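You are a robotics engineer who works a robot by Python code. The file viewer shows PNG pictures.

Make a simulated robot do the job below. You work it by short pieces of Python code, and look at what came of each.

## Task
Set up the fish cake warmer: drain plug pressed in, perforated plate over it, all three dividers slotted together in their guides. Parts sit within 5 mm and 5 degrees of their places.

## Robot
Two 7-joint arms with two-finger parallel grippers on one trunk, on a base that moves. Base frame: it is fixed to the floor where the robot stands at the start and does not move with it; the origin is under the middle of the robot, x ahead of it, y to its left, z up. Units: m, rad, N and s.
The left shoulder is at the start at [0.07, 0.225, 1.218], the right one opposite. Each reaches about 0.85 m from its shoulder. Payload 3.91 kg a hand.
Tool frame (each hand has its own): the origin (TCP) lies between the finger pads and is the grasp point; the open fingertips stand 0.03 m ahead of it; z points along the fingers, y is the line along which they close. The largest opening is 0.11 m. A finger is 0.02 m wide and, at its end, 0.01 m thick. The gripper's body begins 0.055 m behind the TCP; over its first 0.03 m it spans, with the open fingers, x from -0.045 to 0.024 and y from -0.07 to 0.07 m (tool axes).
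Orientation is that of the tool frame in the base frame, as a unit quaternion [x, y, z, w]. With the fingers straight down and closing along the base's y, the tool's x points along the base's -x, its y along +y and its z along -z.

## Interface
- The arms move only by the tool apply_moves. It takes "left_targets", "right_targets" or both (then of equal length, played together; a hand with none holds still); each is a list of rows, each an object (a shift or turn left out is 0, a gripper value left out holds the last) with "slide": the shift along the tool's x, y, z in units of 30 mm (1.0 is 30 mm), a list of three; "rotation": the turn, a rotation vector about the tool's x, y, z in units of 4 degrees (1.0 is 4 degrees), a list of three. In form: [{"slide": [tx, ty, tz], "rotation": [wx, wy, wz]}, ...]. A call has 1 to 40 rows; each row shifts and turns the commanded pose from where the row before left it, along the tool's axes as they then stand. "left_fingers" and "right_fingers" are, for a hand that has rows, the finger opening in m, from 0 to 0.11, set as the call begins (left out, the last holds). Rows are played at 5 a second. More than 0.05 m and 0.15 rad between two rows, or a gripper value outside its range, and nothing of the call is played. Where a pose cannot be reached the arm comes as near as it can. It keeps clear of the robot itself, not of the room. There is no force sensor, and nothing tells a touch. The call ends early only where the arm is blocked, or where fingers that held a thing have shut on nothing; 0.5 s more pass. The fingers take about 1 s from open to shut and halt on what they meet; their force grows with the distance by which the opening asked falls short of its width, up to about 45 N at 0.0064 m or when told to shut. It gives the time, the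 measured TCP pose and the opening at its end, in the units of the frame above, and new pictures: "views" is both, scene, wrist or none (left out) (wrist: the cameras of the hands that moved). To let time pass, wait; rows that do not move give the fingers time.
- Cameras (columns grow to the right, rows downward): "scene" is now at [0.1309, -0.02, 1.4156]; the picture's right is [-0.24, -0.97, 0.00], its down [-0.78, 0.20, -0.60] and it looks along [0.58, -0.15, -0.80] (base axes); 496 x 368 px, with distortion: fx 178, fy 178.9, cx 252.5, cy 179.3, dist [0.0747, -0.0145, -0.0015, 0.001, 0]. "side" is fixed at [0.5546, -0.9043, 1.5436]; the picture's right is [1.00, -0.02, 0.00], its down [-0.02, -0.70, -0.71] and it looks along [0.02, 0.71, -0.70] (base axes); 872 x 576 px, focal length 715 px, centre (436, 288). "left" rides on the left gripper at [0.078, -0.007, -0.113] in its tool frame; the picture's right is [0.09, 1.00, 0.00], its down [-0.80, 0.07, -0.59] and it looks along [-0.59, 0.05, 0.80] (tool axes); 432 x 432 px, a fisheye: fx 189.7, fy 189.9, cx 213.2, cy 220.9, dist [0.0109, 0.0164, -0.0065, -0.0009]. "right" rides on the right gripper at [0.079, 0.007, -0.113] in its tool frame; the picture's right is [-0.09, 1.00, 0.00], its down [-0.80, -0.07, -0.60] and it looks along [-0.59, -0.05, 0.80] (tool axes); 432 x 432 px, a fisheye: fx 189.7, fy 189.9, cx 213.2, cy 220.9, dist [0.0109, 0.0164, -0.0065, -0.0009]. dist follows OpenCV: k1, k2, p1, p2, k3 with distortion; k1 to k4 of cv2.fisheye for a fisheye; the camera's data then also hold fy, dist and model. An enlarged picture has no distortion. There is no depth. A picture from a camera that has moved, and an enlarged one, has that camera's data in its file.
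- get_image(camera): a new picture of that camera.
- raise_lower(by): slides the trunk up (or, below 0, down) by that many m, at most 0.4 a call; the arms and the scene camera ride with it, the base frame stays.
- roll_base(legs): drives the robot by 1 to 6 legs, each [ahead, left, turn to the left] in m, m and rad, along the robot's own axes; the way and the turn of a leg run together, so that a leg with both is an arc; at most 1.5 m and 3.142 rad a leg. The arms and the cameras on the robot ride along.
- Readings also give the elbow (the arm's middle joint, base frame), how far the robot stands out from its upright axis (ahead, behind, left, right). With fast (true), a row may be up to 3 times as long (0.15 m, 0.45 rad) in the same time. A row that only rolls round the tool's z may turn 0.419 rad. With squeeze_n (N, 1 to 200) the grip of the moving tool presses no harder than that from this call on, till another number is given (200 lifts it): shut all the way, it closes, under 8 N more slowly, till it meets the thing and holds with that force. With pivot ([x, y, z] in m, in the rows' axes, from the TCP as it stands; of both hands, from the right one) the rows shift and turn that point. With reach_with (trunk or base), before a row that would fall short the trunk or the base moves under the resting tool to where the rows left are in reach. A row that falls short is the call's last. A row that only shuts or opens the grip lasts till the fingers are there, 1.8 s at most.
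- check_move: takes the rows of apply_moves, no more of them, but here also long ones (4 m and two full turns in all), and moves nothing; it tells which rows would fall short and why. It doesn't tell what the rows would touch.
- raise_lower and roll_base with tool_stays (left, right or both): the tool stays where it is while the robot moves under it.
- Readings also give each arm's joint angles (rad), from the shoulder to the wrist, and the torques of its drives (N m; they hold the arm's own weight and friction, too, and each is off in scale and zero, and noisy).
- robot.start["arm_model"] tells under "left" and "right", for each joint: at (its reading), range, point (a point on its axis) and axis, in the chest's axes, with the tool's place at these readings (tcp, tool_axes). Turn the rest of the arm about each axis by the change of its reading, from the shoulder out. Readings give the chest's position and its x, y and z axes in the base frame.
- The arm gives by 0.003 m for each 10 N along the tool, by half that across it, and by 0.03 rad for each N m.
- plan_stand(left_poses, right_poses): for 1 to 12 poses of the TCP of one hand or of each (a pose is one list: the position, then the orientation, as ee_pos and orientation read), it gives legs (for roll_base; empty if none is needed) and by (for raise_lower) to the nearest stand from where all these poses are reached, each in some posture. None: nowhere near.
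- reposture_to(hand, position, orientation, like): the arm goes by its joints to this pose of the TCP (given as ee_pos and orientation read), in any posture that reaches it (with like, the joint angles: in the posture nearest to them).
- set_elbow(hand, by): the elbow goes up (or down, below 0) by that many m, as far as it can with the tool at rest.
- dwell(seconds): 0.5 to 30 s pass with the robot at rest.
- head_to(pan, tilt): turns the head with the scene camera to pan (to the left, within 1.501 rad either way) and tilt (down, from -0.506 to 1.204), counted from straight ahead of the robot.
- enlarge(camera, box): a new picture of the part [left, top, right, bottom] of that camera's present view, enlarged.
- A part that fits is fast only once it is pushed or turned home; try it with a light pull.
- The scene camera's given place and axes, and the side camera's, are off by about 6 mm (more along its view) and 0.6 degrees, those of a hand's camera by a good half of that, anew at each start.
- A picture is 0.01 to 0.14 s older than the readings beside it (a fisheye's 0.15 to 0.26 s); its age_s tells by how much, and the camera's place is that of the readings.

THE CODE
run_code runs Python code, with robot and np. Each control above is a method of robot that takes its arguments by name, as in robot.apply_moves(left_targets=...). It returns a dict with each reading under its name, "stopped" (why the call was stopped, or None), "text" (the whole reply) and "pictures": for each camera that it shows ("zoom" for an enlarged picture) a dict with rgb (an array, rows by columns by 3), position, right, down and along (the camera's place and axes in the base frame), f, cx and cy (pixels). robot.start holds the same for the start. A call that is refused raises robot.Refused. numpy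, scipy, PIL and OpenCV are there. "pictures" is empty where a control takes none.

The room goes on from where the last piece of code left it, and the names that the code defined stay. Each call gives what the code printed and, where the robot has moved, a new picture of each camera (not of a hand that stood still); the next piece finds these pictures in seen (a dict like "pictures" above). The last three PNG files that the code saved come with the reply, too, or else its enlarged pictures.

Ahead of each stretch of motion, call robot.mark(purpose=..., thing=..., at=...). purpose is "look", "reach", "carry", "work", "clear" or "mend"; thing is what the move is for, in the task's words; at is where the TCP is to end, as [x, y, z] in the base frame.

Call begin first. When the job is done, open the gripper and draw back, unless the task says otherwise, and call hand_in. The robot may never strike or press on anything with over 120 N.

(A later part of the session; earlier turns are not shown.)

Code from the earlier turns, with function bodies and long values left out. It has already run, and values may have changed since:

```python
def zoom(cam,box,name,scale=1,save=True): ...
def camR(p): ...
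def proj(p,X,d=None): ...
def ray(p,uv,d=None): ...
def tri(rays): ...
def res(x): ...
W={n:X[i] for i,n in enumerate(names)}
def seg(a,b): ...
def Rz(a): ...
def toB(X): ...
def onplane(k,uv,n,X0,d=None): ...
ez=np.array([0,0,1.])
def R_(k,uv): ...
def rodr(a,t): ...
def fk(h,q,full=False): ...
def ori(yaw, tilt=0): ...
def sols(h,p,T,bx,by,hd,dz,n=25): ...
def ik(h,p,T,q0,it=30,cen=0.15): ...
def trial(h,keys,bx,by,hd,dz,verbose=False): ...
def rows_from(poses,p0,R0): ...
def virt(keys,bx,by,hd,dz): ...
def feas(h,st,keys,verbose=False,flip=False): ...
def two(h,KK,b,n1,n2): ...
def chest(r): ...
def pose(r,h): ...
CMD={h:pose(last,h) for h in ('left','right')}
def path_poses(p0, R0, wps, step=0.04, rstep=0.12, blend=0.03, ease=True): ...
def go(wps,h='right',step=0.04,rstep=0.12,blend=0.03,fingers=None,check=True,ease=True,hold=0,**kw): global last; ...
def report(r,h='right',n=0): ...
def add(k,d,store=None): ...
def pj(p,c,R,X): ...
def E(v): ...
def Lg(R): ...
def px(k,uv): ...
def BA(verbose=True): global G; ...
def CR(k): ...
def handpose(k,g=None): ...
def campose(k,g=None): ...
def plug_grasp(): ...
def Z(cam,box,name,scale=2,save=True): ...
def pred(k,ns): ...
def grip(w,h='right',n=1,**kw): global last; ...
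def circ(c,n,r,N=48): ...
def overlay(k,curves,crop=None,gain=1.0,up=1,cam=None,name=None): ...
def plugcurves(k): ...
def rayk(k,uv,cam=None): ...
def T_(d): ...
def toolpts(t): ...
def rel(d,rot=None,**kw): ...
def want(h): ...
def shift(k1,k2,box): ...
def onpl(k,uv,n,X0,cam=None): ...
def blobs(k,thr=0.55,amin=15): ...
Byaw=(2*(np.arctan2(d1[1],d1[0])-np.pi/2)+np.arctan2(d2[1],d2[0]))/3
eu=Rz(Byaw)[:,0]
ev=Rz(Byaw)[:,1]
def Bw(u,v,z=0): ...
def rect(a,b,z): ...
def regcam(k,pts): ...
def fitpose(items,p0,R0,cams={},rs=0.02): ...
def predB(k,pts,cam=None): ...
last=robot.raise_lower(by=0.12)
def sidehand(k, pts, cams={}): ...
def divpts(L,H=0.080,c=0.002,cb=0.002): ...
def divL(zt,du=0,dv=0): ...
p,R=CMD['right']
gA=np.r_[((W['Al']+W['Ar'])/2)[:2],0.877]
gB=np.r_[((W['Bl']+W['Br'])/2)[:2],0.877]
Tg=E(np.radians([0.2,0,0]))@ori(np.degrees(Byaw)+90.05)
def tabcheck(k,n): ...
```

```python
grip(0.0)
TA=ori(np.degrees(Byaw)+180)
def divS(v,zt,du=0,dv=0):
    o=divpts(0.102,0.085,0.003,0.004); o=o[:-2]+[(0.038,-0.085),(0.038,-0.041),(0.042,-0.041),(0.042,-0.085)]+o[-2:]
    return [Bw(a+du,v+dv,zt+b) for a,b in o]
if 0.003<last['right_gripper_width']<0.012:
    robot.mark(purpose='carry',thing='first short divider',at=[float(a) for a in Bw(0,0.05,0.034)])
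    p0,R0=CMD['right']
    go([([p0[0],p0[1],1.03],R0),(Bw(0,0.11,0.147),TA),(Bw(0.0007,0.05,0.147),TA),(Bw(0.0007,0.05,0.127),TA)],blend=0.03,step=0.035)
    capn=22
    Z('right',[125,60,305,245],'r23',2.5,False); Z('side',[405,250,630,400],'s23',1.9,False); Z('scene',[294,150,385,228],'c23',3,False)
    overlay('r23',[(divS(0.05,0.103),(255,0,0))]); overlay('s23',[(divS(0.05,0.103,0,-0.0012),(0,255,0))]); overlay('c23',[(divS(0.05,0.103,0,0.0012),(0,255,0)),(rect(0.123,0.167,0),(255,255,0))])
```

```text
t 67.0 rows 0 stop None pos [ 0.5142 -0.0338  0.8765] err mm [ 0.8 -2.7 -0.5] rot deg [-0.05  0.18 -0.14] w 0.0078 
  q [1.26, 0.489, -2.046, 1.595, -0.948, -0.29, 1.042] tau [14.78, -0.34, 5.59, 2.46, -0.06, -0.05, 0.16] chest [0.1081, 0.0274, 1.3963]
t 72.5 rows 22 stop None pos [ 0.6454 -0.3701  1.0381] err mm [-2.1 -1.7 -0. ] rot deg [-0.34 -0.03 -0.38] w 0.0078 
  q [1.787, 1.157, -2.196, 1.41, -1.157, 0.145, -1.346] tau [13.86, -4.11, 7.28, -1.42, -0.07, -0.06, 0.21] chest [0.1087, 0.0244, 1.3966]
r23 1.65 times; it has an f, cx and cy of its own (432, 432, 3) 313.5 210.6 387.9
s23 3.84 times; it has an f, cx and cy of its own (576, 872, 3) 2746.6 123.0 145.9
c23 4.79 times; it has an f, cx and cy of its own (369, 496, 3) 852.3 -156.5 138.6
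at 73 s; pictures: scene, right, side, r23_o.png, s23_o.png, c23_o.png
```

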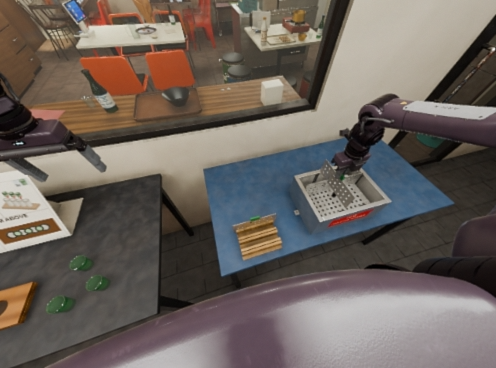

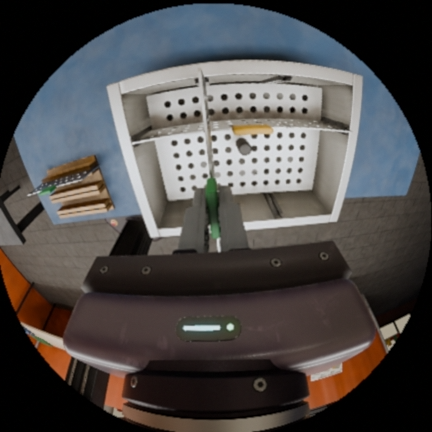

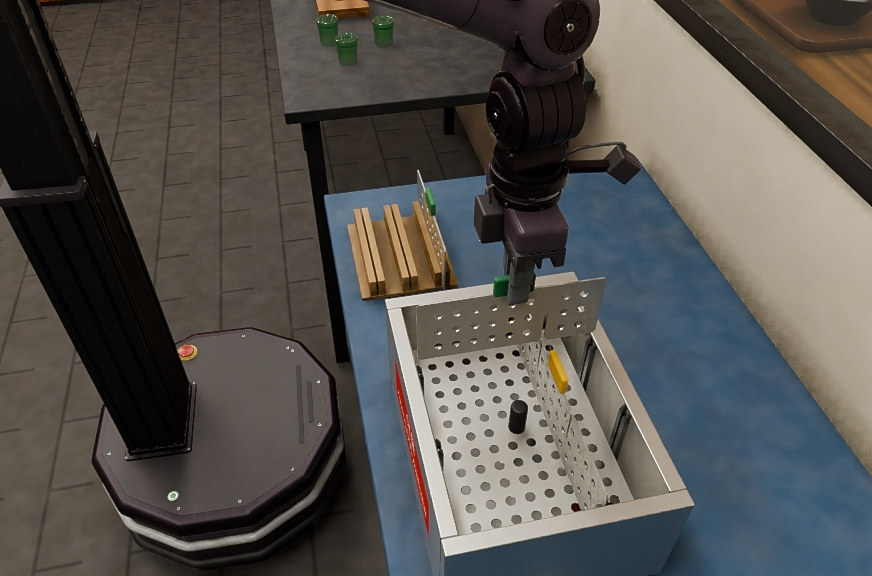

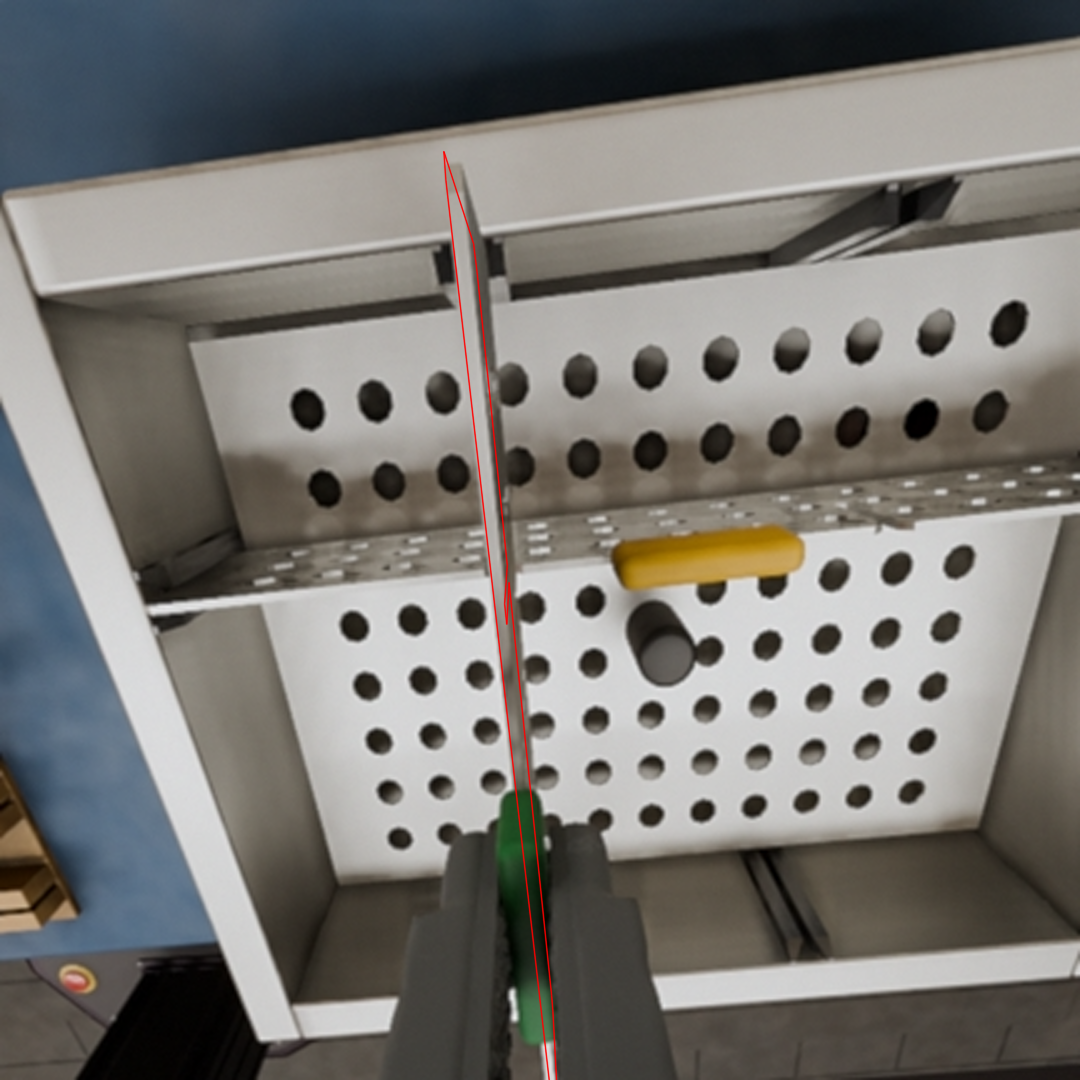

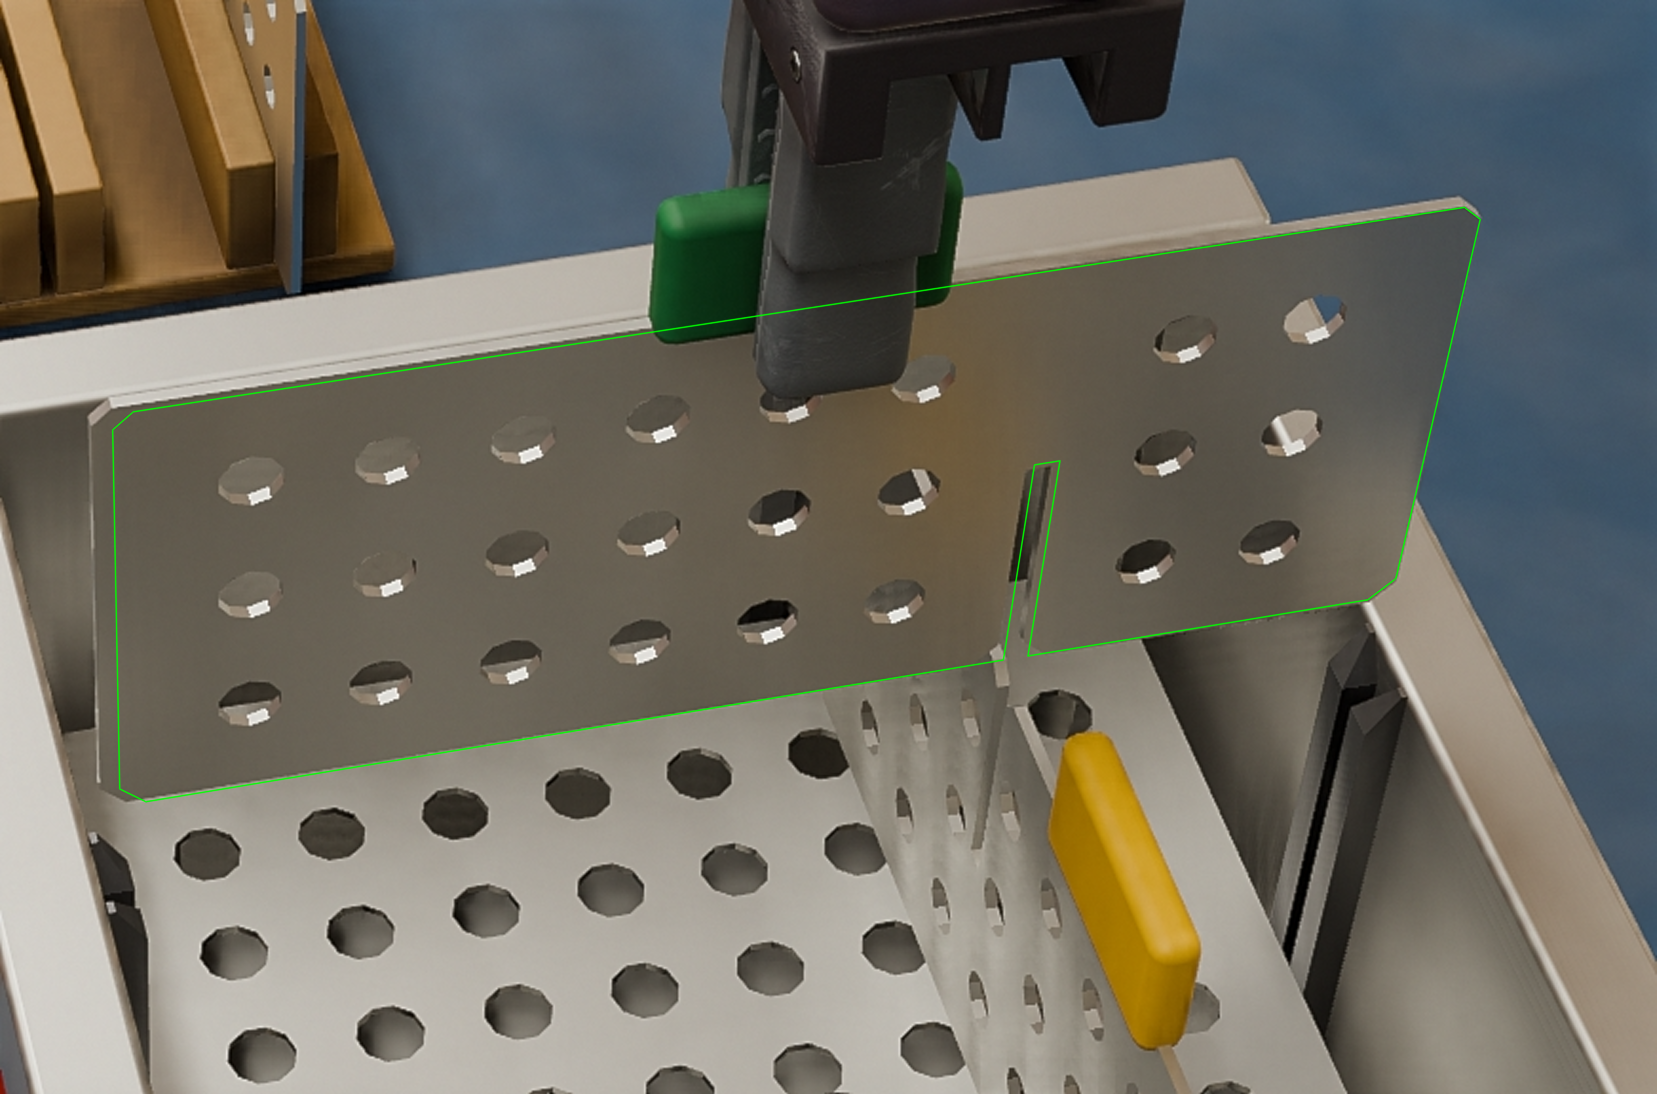

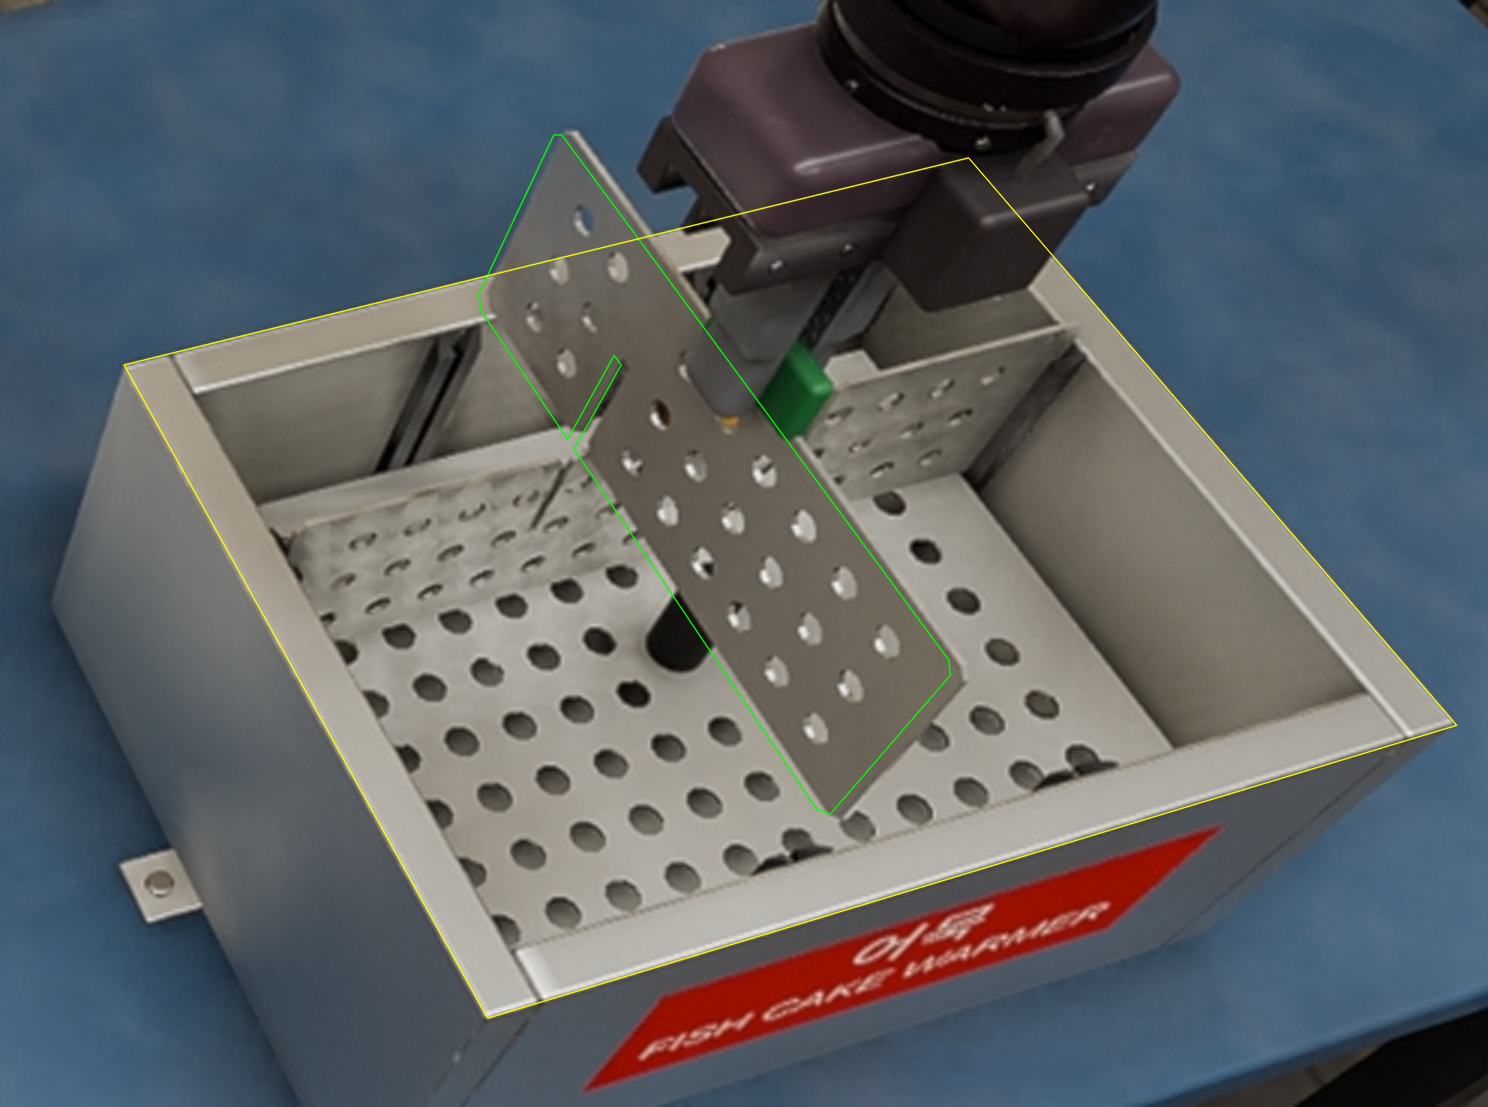

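```python
cam=regcam('c23',{'BNL':(487,1017),'BFL':(126,365),'BNR':(1454,724),'bolt':(160,884)})
def holes(ks,kc,pairs,cam):
    out=[]
    for a,b in pairs:
        c1,v1=rayk(ks,a); c2,v2=rayk(kc,b,cam); rs=[(c1+0.0012*ev,v1),(c2-0.0012*ev,v2)]; X=tri(rs)
        print((toB(X)*1000).round(1),[round(float(1000*np.linalg.norm(np.cross(X-c,v))),2) for c,v in rs]); out.append(toB(X))
    return np.array(out)
H=holes('s23','c23',[((251,481),(887,640)),((250,703),(816,728)),((1315,319),(584,220)),((1269,542),(535,317)),((648,533),(733,518))],cam)
for uv in [(89,423),(100,784),(1481,217),(1397,578),(1027,470),(1050,467),(1003,640),(1027,636)]: print(uv,(toB(onpl('s23',uv,ev,Bw(0,H[:,1].mean()-0.0012)))*1000).round(1))
print('long divider top edge/slot')
for uv in [(990,649),(1001,646),(1018,712),(1030,709),(1160,1050),(1173,1048)]: print(uv,(toB(onpl('s23',uv,ez,Bw(0,0,0.0105)))*1000).round(1))
print('slot bottom',(toB(tri([rayk('s23',(972,849)),rayk('c23',(532,528),cam)]))*1000).round(1))
Z('scene',[310,165,345,198],'c23b',3,False)
def slotL(v): return [Bw(0.0388,v+a,b) for a,b in [(0.005,0.0105),(0.002,0.0075),(0.002,-0.032),(-0.002,-0.032),(-0.002,0.0075),(-0.005,0.0105)]]
def guide(v,s=1): return [Bw(s*0.099,v+a,b) for a,b in [(0.002,-0.008),(0.002,-0.073),(-0.002,-0.073),(-0.002,-0.008)]]
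overlay('c23b',[(slotL(0.05),(0,255,0)),(guide(0.05),(255,255,0))],cam=cam)
```

```text
reg c23 [ 0.2 -0.  -0.2 -0.3  0.2  0.1] [-1.  -1.   0.1  0.7 -0.3  0.1  1.5  0.3]
[-82.2  48.9  86.2] [0.06, 0.06]
[-82.2  48.8  38.1] [0.01, 0.01]
[77.8 48.2 85.9] [0.26, 0.26]
[77.9 48.1 37.8] [0.16, 0.16]
[-22.3  48.6  62. ] [0.09, 0.09]
(89, 423) [-105.5   47.3  103.6]
(100, 784) [-105.2   47.3   25.6]
(1481, 217) [101.3  47.3 101.9]
(1397, 578) [101.4  47.3  23.8]
(1027, 470) [36.3 47.3 62.7]
(1050, 467) [40.  47.3 62.5]
(1003, 640) [36.8 47.3 24.5]
(1027, 636) [40.7 47.3 24.5]
long divider top edge/slot
(990, 649) [39.6 57.5 10.5]
(1001, 646) [41.5 57.7 10.5]
(1018, 712) [39.7 44.1 10.5]
(1030, 709) [41.8 44.3 10.5]
(1160, 1050) [ 39.4 -22.7  10.5]
(1173, 1048) [ 41.4 -22.8  10.5]
slot bottom [ 38.2  49.3 -28.8]
c23b 11.34 times; it has an f, cx and cy of its own (369, 496, 3) 2018.3 -589.6 159.3
at 73 s; pictures: c23b_o.png
```

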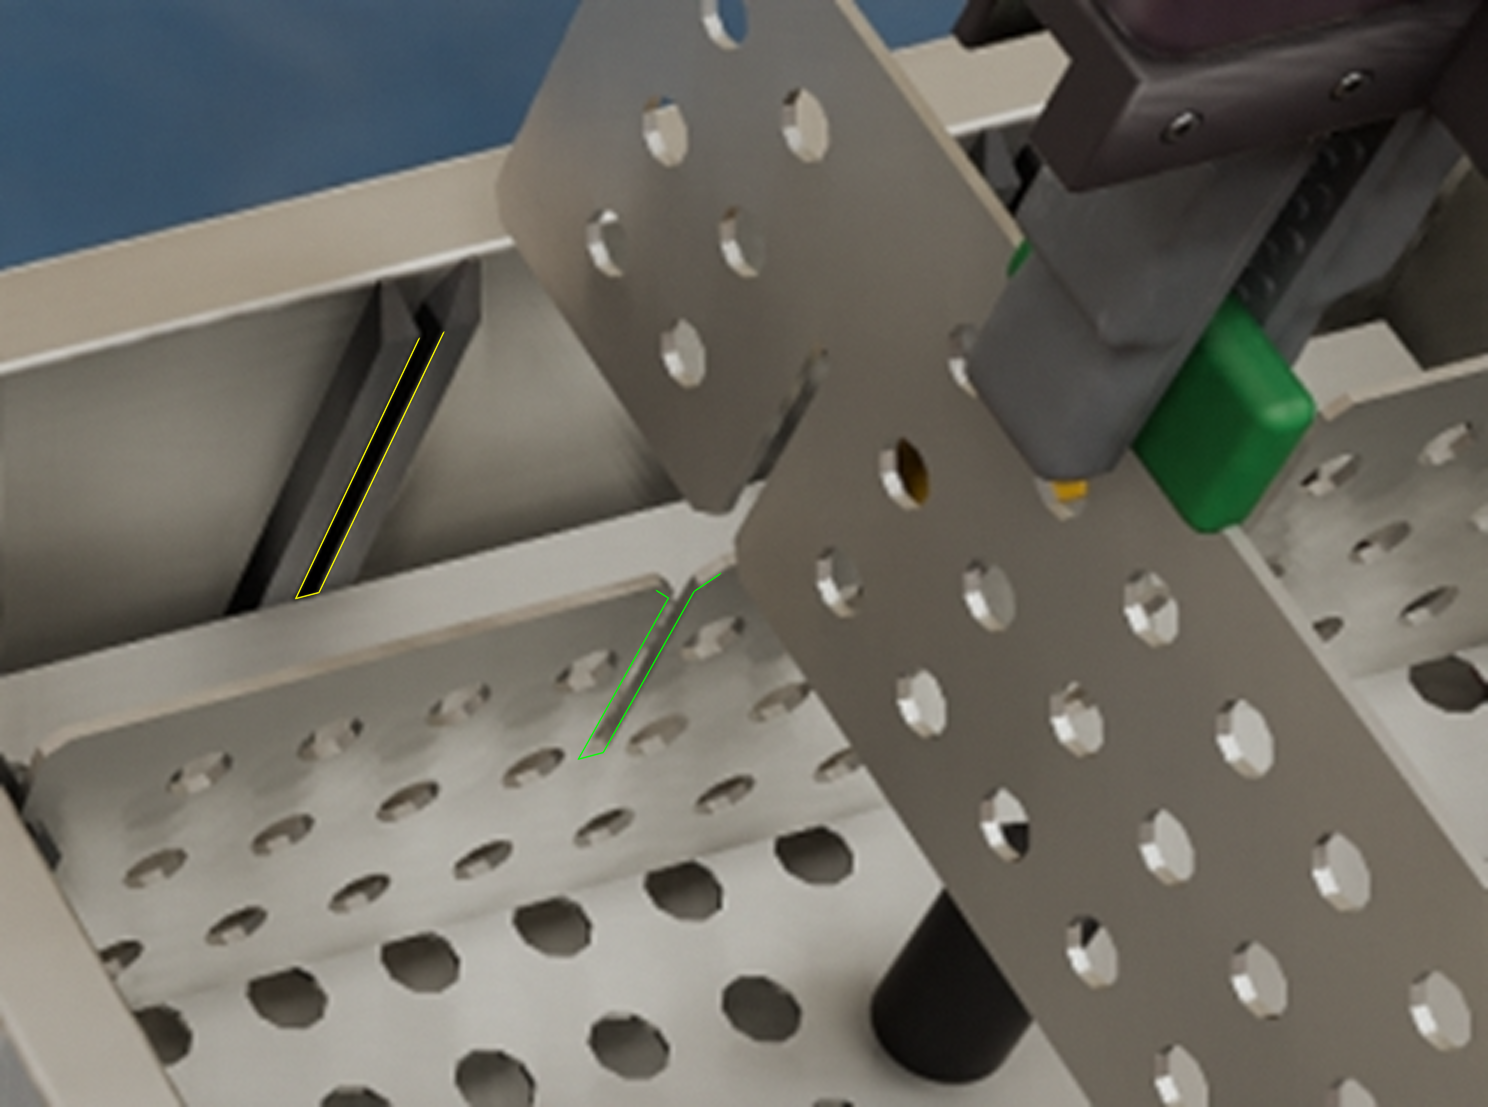

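```python
p,R=CMD['right']; R2=Rz(np.radians(0.25))@R; d=0.0023*eu+0.0011*ev
go([(p+d+[0,0,-0.006],R2),(p+d+[0,0,-0.018],R2)],step=0.008,blend=0.003)
capn=23
Z('right',[125,60,305,245],'r24',2.5,False); Z('side',[405,260,630,410],'s24',1.9,False); Z('scene',[294,150,385,228],'c24',3,False)
def divS(v,zt,du=0,dv=0):
    o=divpts(0.1033,0.085,0.003,0.005); o=o[:-2]+[(0.038,-0.085),(0.038,-0.0425),(0.042,-0.0425),(0.042,-0.085)]+o[-2:]
    return [Bw(a+du,v+dv,zt+b) for a,b in o]
overlay('s24',[]); overlay('c24',[(rect(0.123,0.167,0),(255,255,0))])
```

```text
t 73.8 rows 5 stop None pos [ 0.6475 -0.3672  1.0188] err mm [-2.  -0.3 -1.3] rot deg [-0.23 -0.02  0.06] w 0.0078 
  q [1.733, 1.127, -2.197, 1.381, -1.108, 0.152, -1.347] tau [14.82, -3.23, 7.02, -1.64, -0.01, -0.03, 0.08] chest [0.1087, 0.0243, 1.3966]
r24 1.65 times; it has an f, cx and cy of its own (432, 432, 3) 313.5 210.6 387.9
s24 3.84 times; it has an f, cx and cy of its own (576, 872, 3) 2746.6 123.0 107.5
c24 4.79 times; it has an f, cx and cy of its own (369, 496, 3) 852.3 -156.5 138.6
at 74 s; pictures: scene, right, side, s24_o.png, c24_o.png
```

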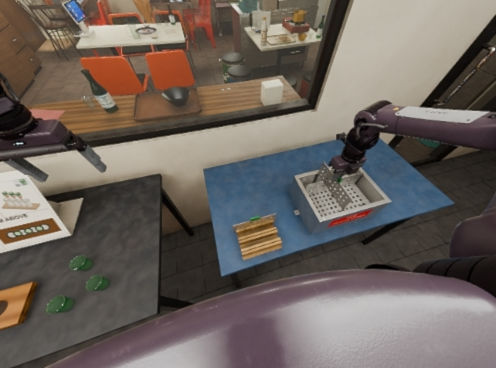

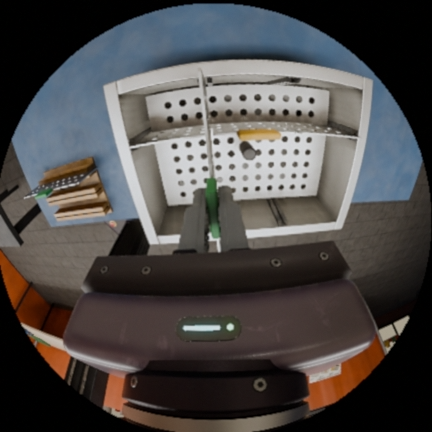

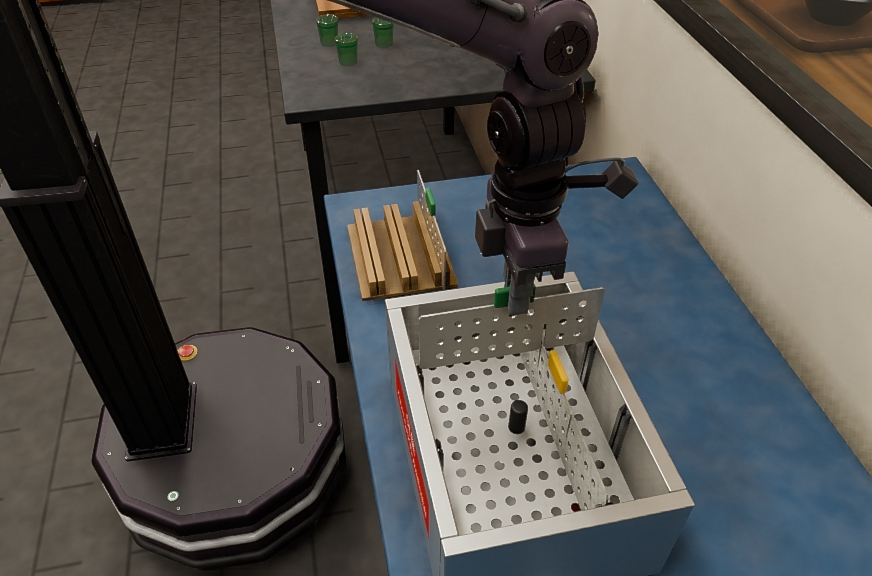

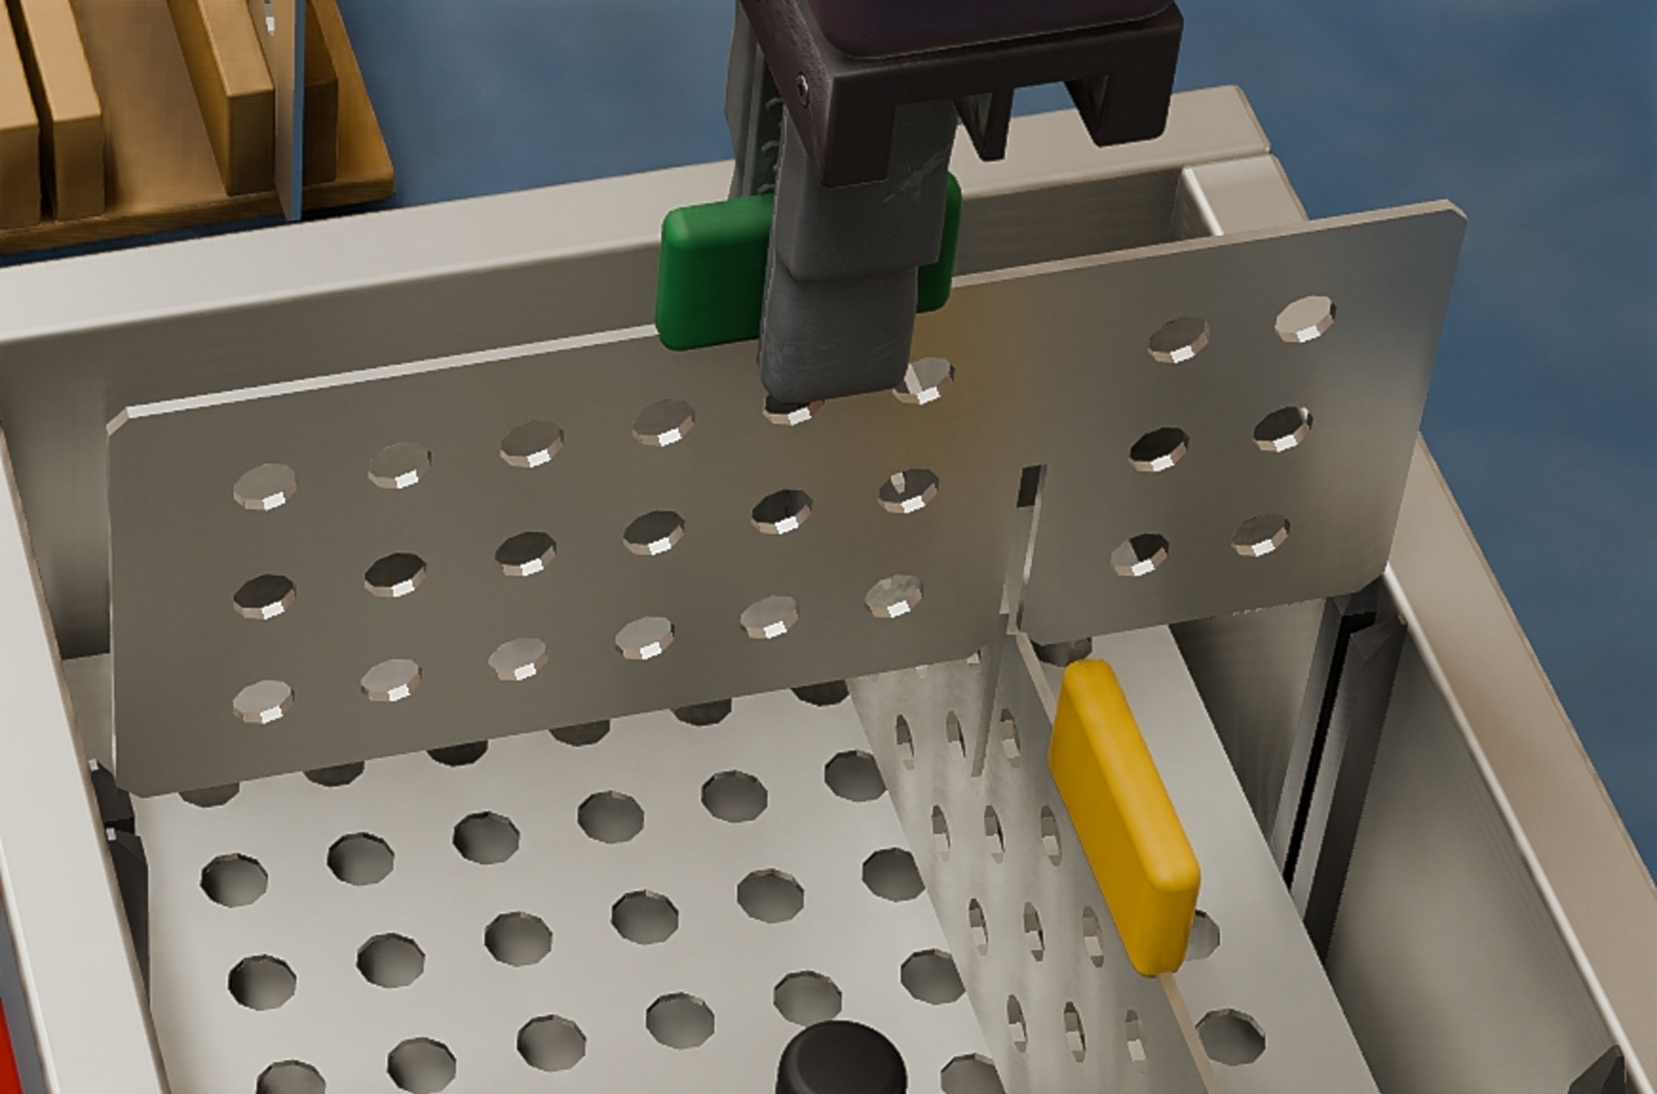

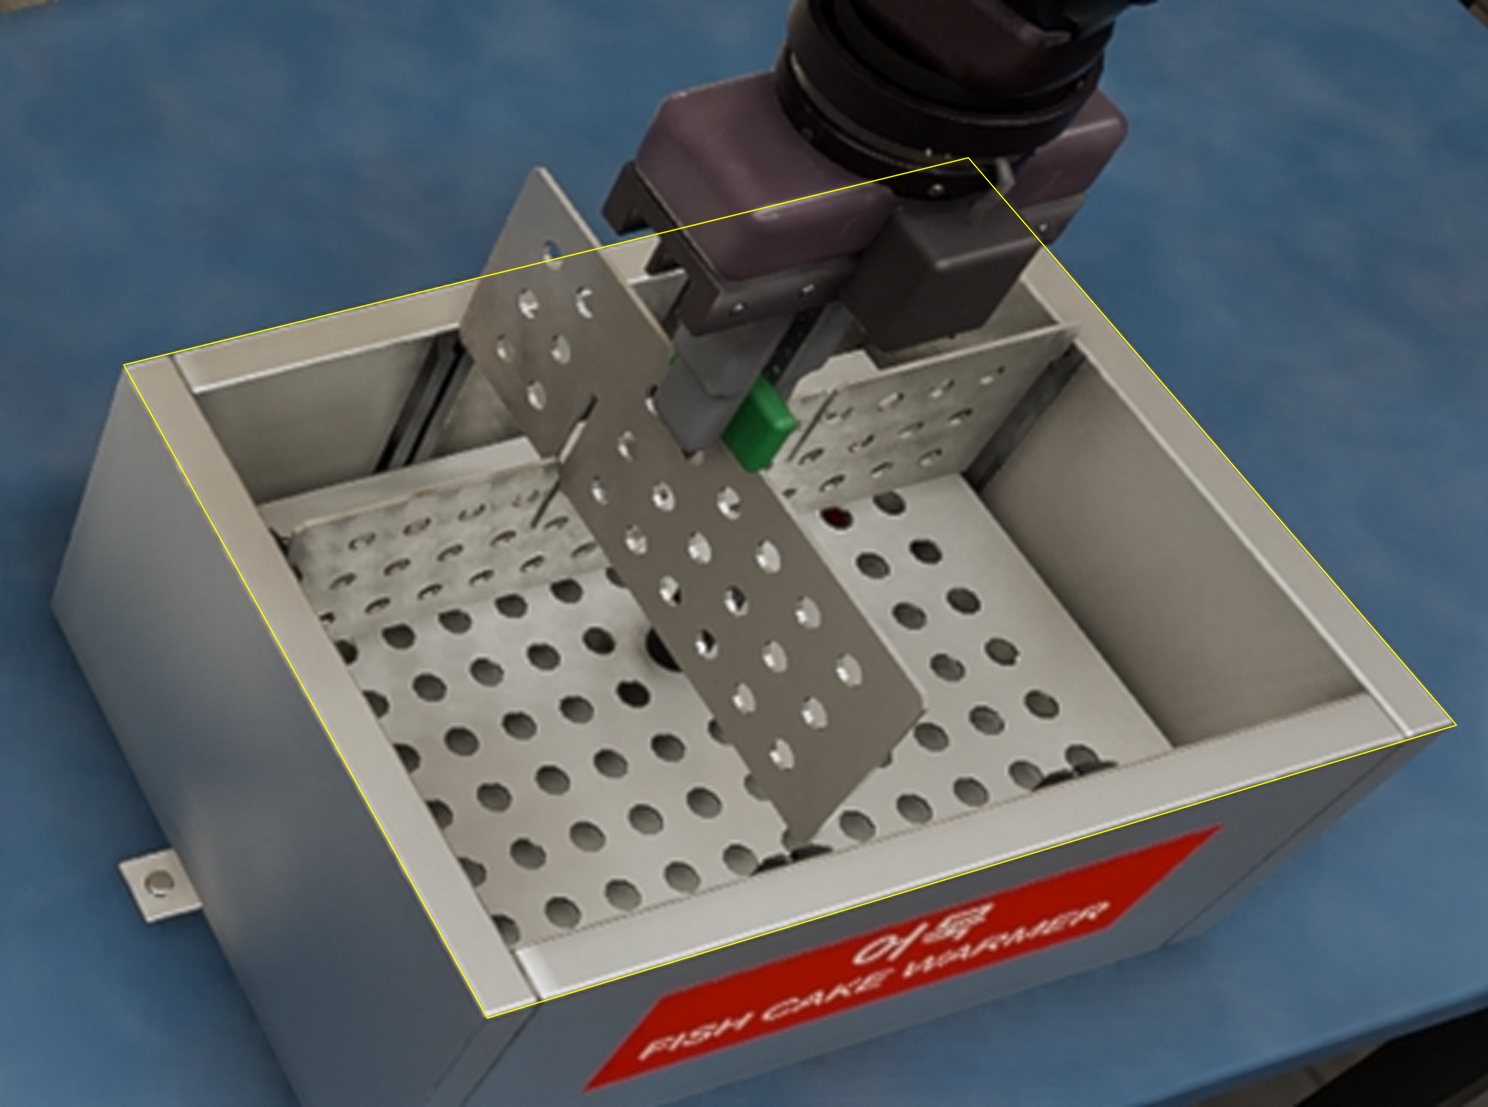

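```python
cam=regcam('c24',{'BNL':(487,1017),'BFL':(126,365),'BNR':(1454,724),'bolt':(160,884)})
H=holes('s24','c24',[((265,486),(849,669)),((263.5,701.5),(781,754)),((1305,319),(552,254)),((1261,535),(506,349))],cam)
m=H.mean(0); print(m)
if abs(m[0])<0.001 and abs(m[1]-0.05)<0.001:
    top=m[2]+0.0425; print('top',top)
    d=(0.0002-m[0])*eu+(0.0497-m[1])*ev
    p,R=CMD['right']
    go([(p+d+[0,0,-0.012],R),(p+d+[0,0,0.0105-top-0.002],R)],step=0.010,blend=0.003)
    capn=24
    Z('right',[125,60,305,245],'r25',2.5,False); Z('side',[405,290,630,440],'s25',1.9,False); Z('scene',[294,150,385,228],'c25',3,False)
    overlay('s25',[]); overlay('c25',[(rect(0.123,0.167,0),(255,255,0))])
```

```text
reg c24 [ 0.2 -0.  -0.2 -0.3  0.2  0.1] [-1.  -1.1  0.1  0.7 -0.3  0.1  1.6  0.3]
[-79.7  50.3  67.7] [0.04, 0.04]
[-79.7  50.3  19.3] [0.03, 0.03]
[80.4 51.1 67.3] [0.03, 0.03]
[80.3 50.8 19.1] [0.21, 0.21]
[0.0003 0.0506 0.0433]
top 0.08584681839173974
t 76.1 rows 10 stop None pos [ 0.6477 -0.3699  0.9443] err mm [-1.9 -2.1  1.5] rot deg [-0.24  0.09 -0.28] w 0.0078 
  q [1.487, 1.038, -2.142, 1.23, -0.942, 0.155, -1.354] tau [12.79, 0.08, 4.79, -1.05, 0.07, 0.02, 0.16] chest [0.1064, 0.0263, 1.3972]
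r25 1.65 times; it has an f, cx and cy of its own (432, 432, 3) 313.5 210.6 387.9
s25 3.84 times; it has an f, cx and cy of its own (576, 872, 3) 2746.6 123.0 -7.7
c25 4.79 times; it has an f, cx and cy of its own (369, 496, 3) 852.3 -156.5 138.6
at 76 s; pictures: scene, right, side, s25_o.png, c25_o.png
```

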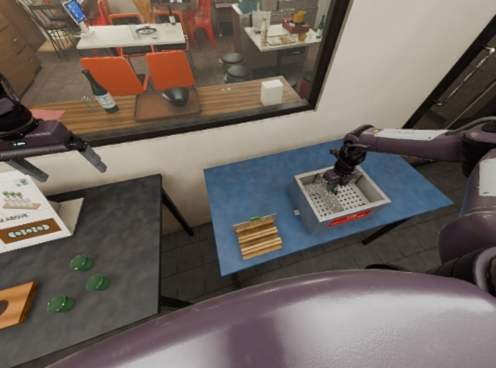

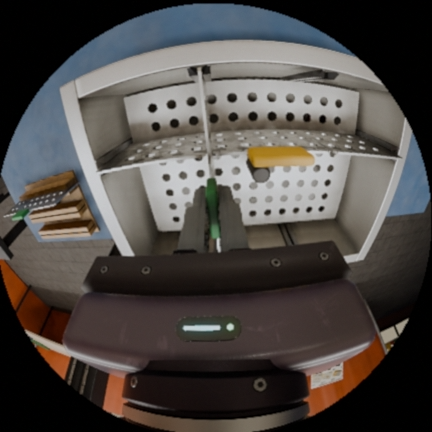

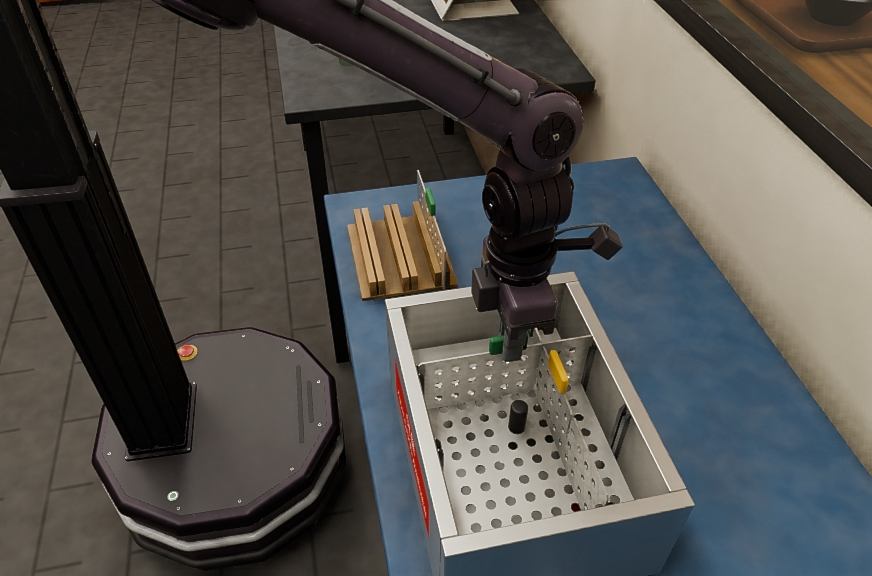

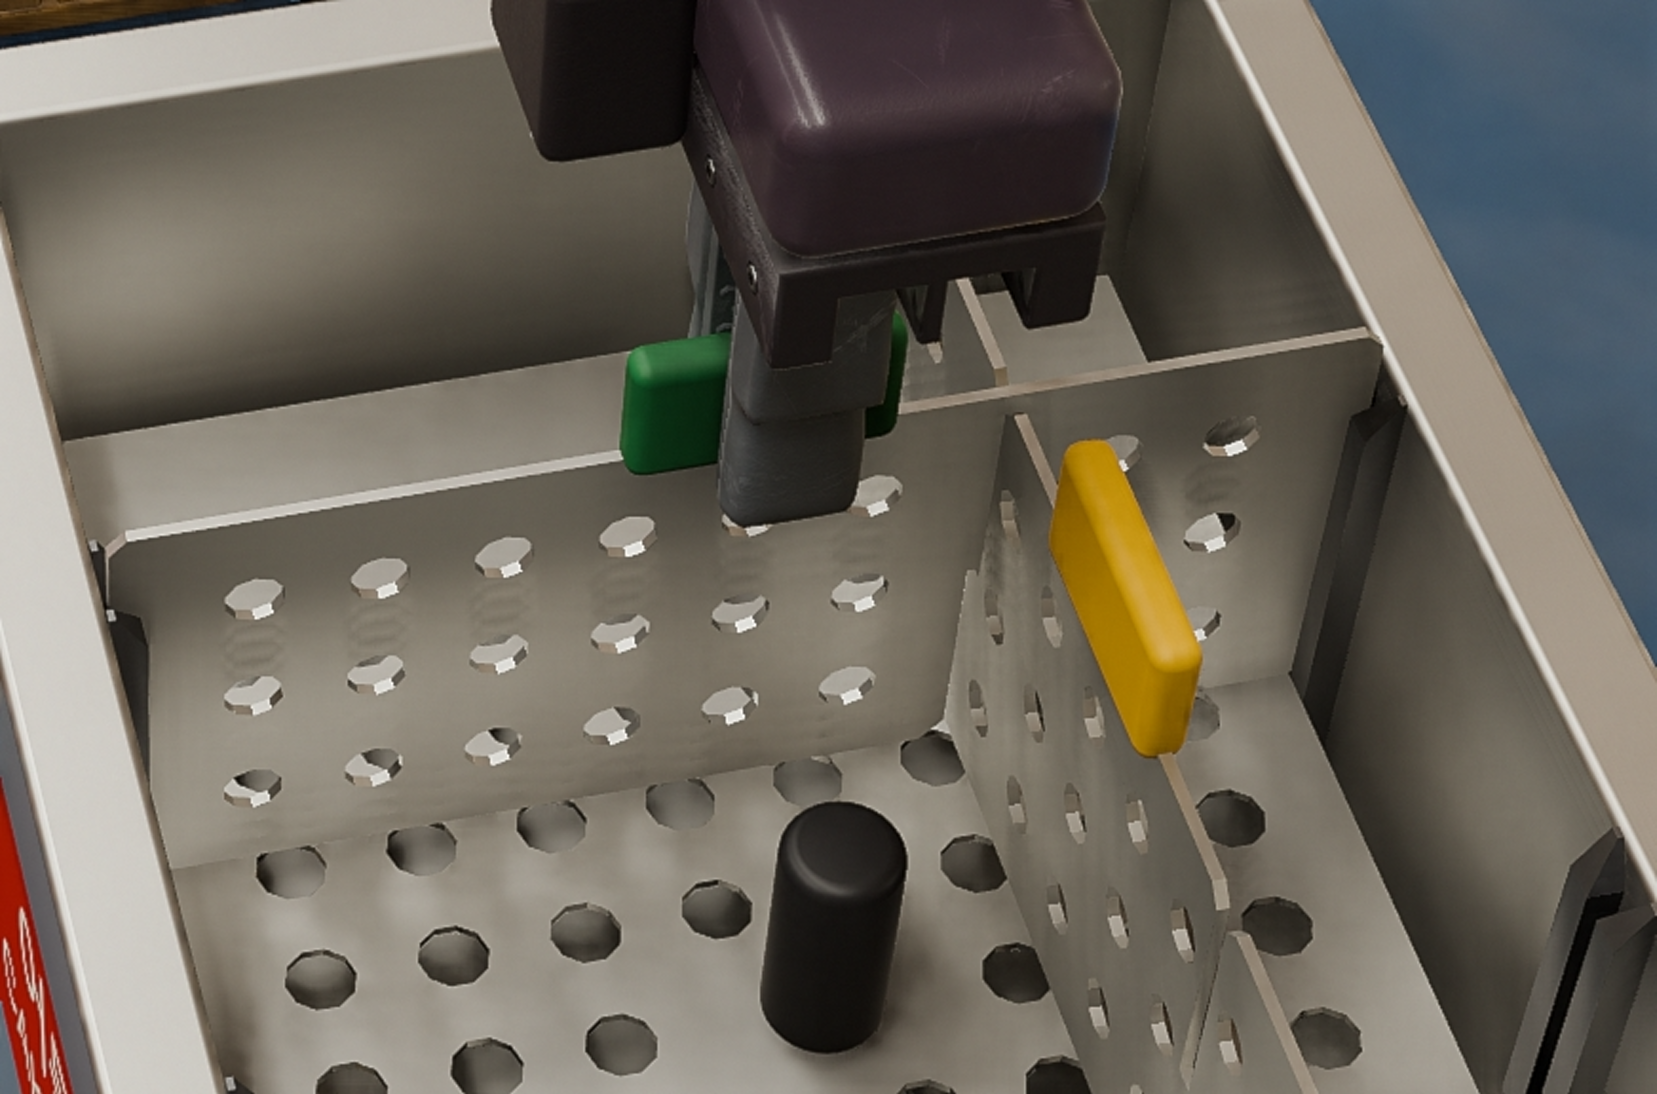

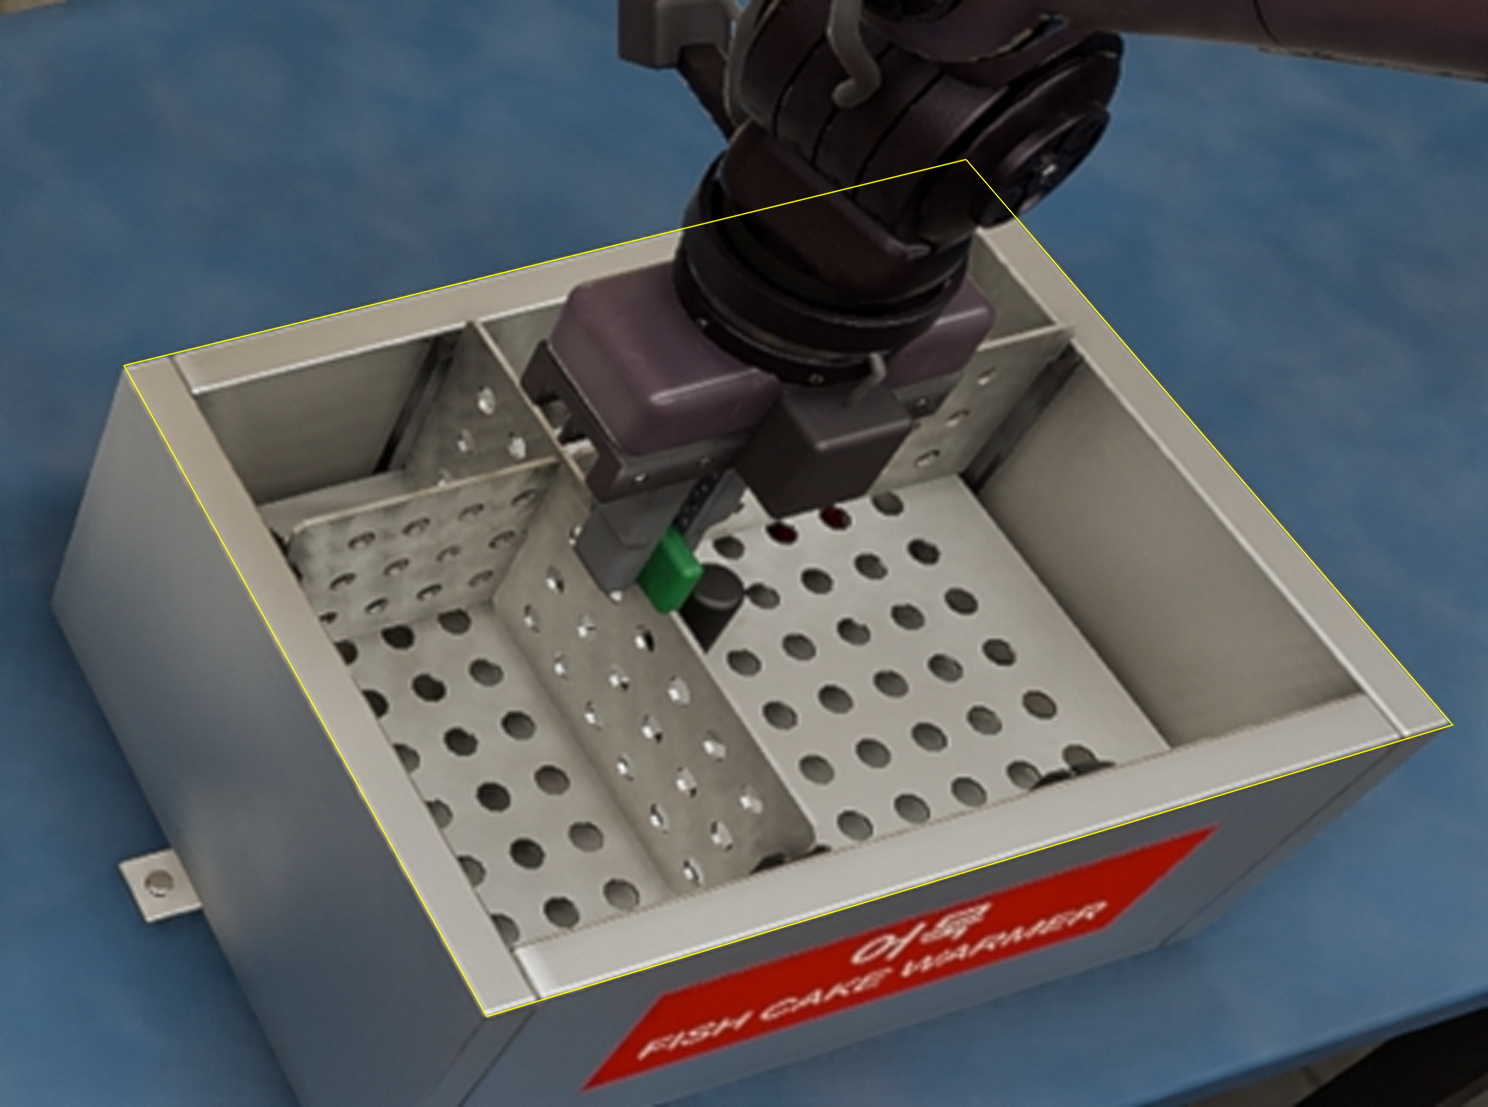

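```python
cam=regcam('c25',{'BNL':(486,1016),'BFL':(126,366),'BNR':(1450,724),'bolt':(159.5,883.5)})
H=holes('s25','c25',[((255,599),(751,801)),((252.5,787.5),(690,873)),((1231,436),(487,401))],cam)
p,R=CMD['right']
robot.mark(purpose='clear',thing='first short divider',at=[float(p[0]),float(p[1]),1.0])
grip(0.036)
robot.mark(purpose='reach',thing='second short divider',at=[float(a) for a in gB])
gB2=gB+[0.0005,0.0003,0]
go([([p[0],p[1],1.02],R),([gB2[0],gB2[1],0.965],Tg),(gB2,Tg)],blend=0.03,step=0.045,rstep=0.14)
capn=25
Z('right',[125,60,305,245],'r26'); Z('side',[360,115,500,265],'s26',1.5)
tabcheck('r26','B')
TB=ori(np.degrees(Byaw))
print(robot.check_move(right_targets=rows_from([(gB+[0,0,0.16],Tg),(Bw(0,0.12,0.165),TB),(Bw(0,-0.05,0.165),TB),(Bw(0,-0.05,0.03),TB)],*CMD['right']))['text'])
```

```text
reg c25 [ 0.3 -0.1 -0.2 -0.4  0.2  0.2] [-1.  -1.3 -0.   0.6 -0.4  0.2  1.7  0.6]
[-81.3  49.3  -7.2] [0.27, 0.27]
[-81.   49.8 -55.9] [0.0, 0.0]
[78.7 49.3 -7.5] [0.18, 0.18]
t 77.2 rows 0 stop None pos [ 0.6475 -0.3689  0.9417] err mm [-2.1 -1.1 -1.1] rot deg [ 0.23  0.02 -0.17] w 0.0356 
  q [1.48, 1.04, -2.142, 1.227, -0.934, 0.162, -1.358] tau [14.03, 0.56, 5.44, -2.05, 0.03, -0.01, 0.17] chest [0.1085, 0.0253, 1.3973]
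t 81.6 rows 17 stop None pos [ 0.5611 -0.0217  0.8764] err mm [-1.9 -0.8 -0.6] rot deg [-0.02 -0.14 -0.21] w 0.0356 
  q [1.18, 0.449, -1.88, 1.393, -1.028, -0.265, 0.888] tau [16.15, -0.08, 6.22, 2.44, 0.03, -0.01, 0.13] chest [0.1079, 0.0271, 1.3974]
r26 1.65 times; it has an f, cx and cy of its own (432, 432, 3) 313.5 210.6 387.9
s26 3.84 times; it has an f, cx and cy of its own (576, 872, 3) 2746.6 459.0 664.3
ends in tool [-0.1021 -0.      0.0236] [ 0.1017 -0.0008  0.0228]
every row is in reach
at 82 s; pictures: scene, right, side, s26.png, r26.png
```

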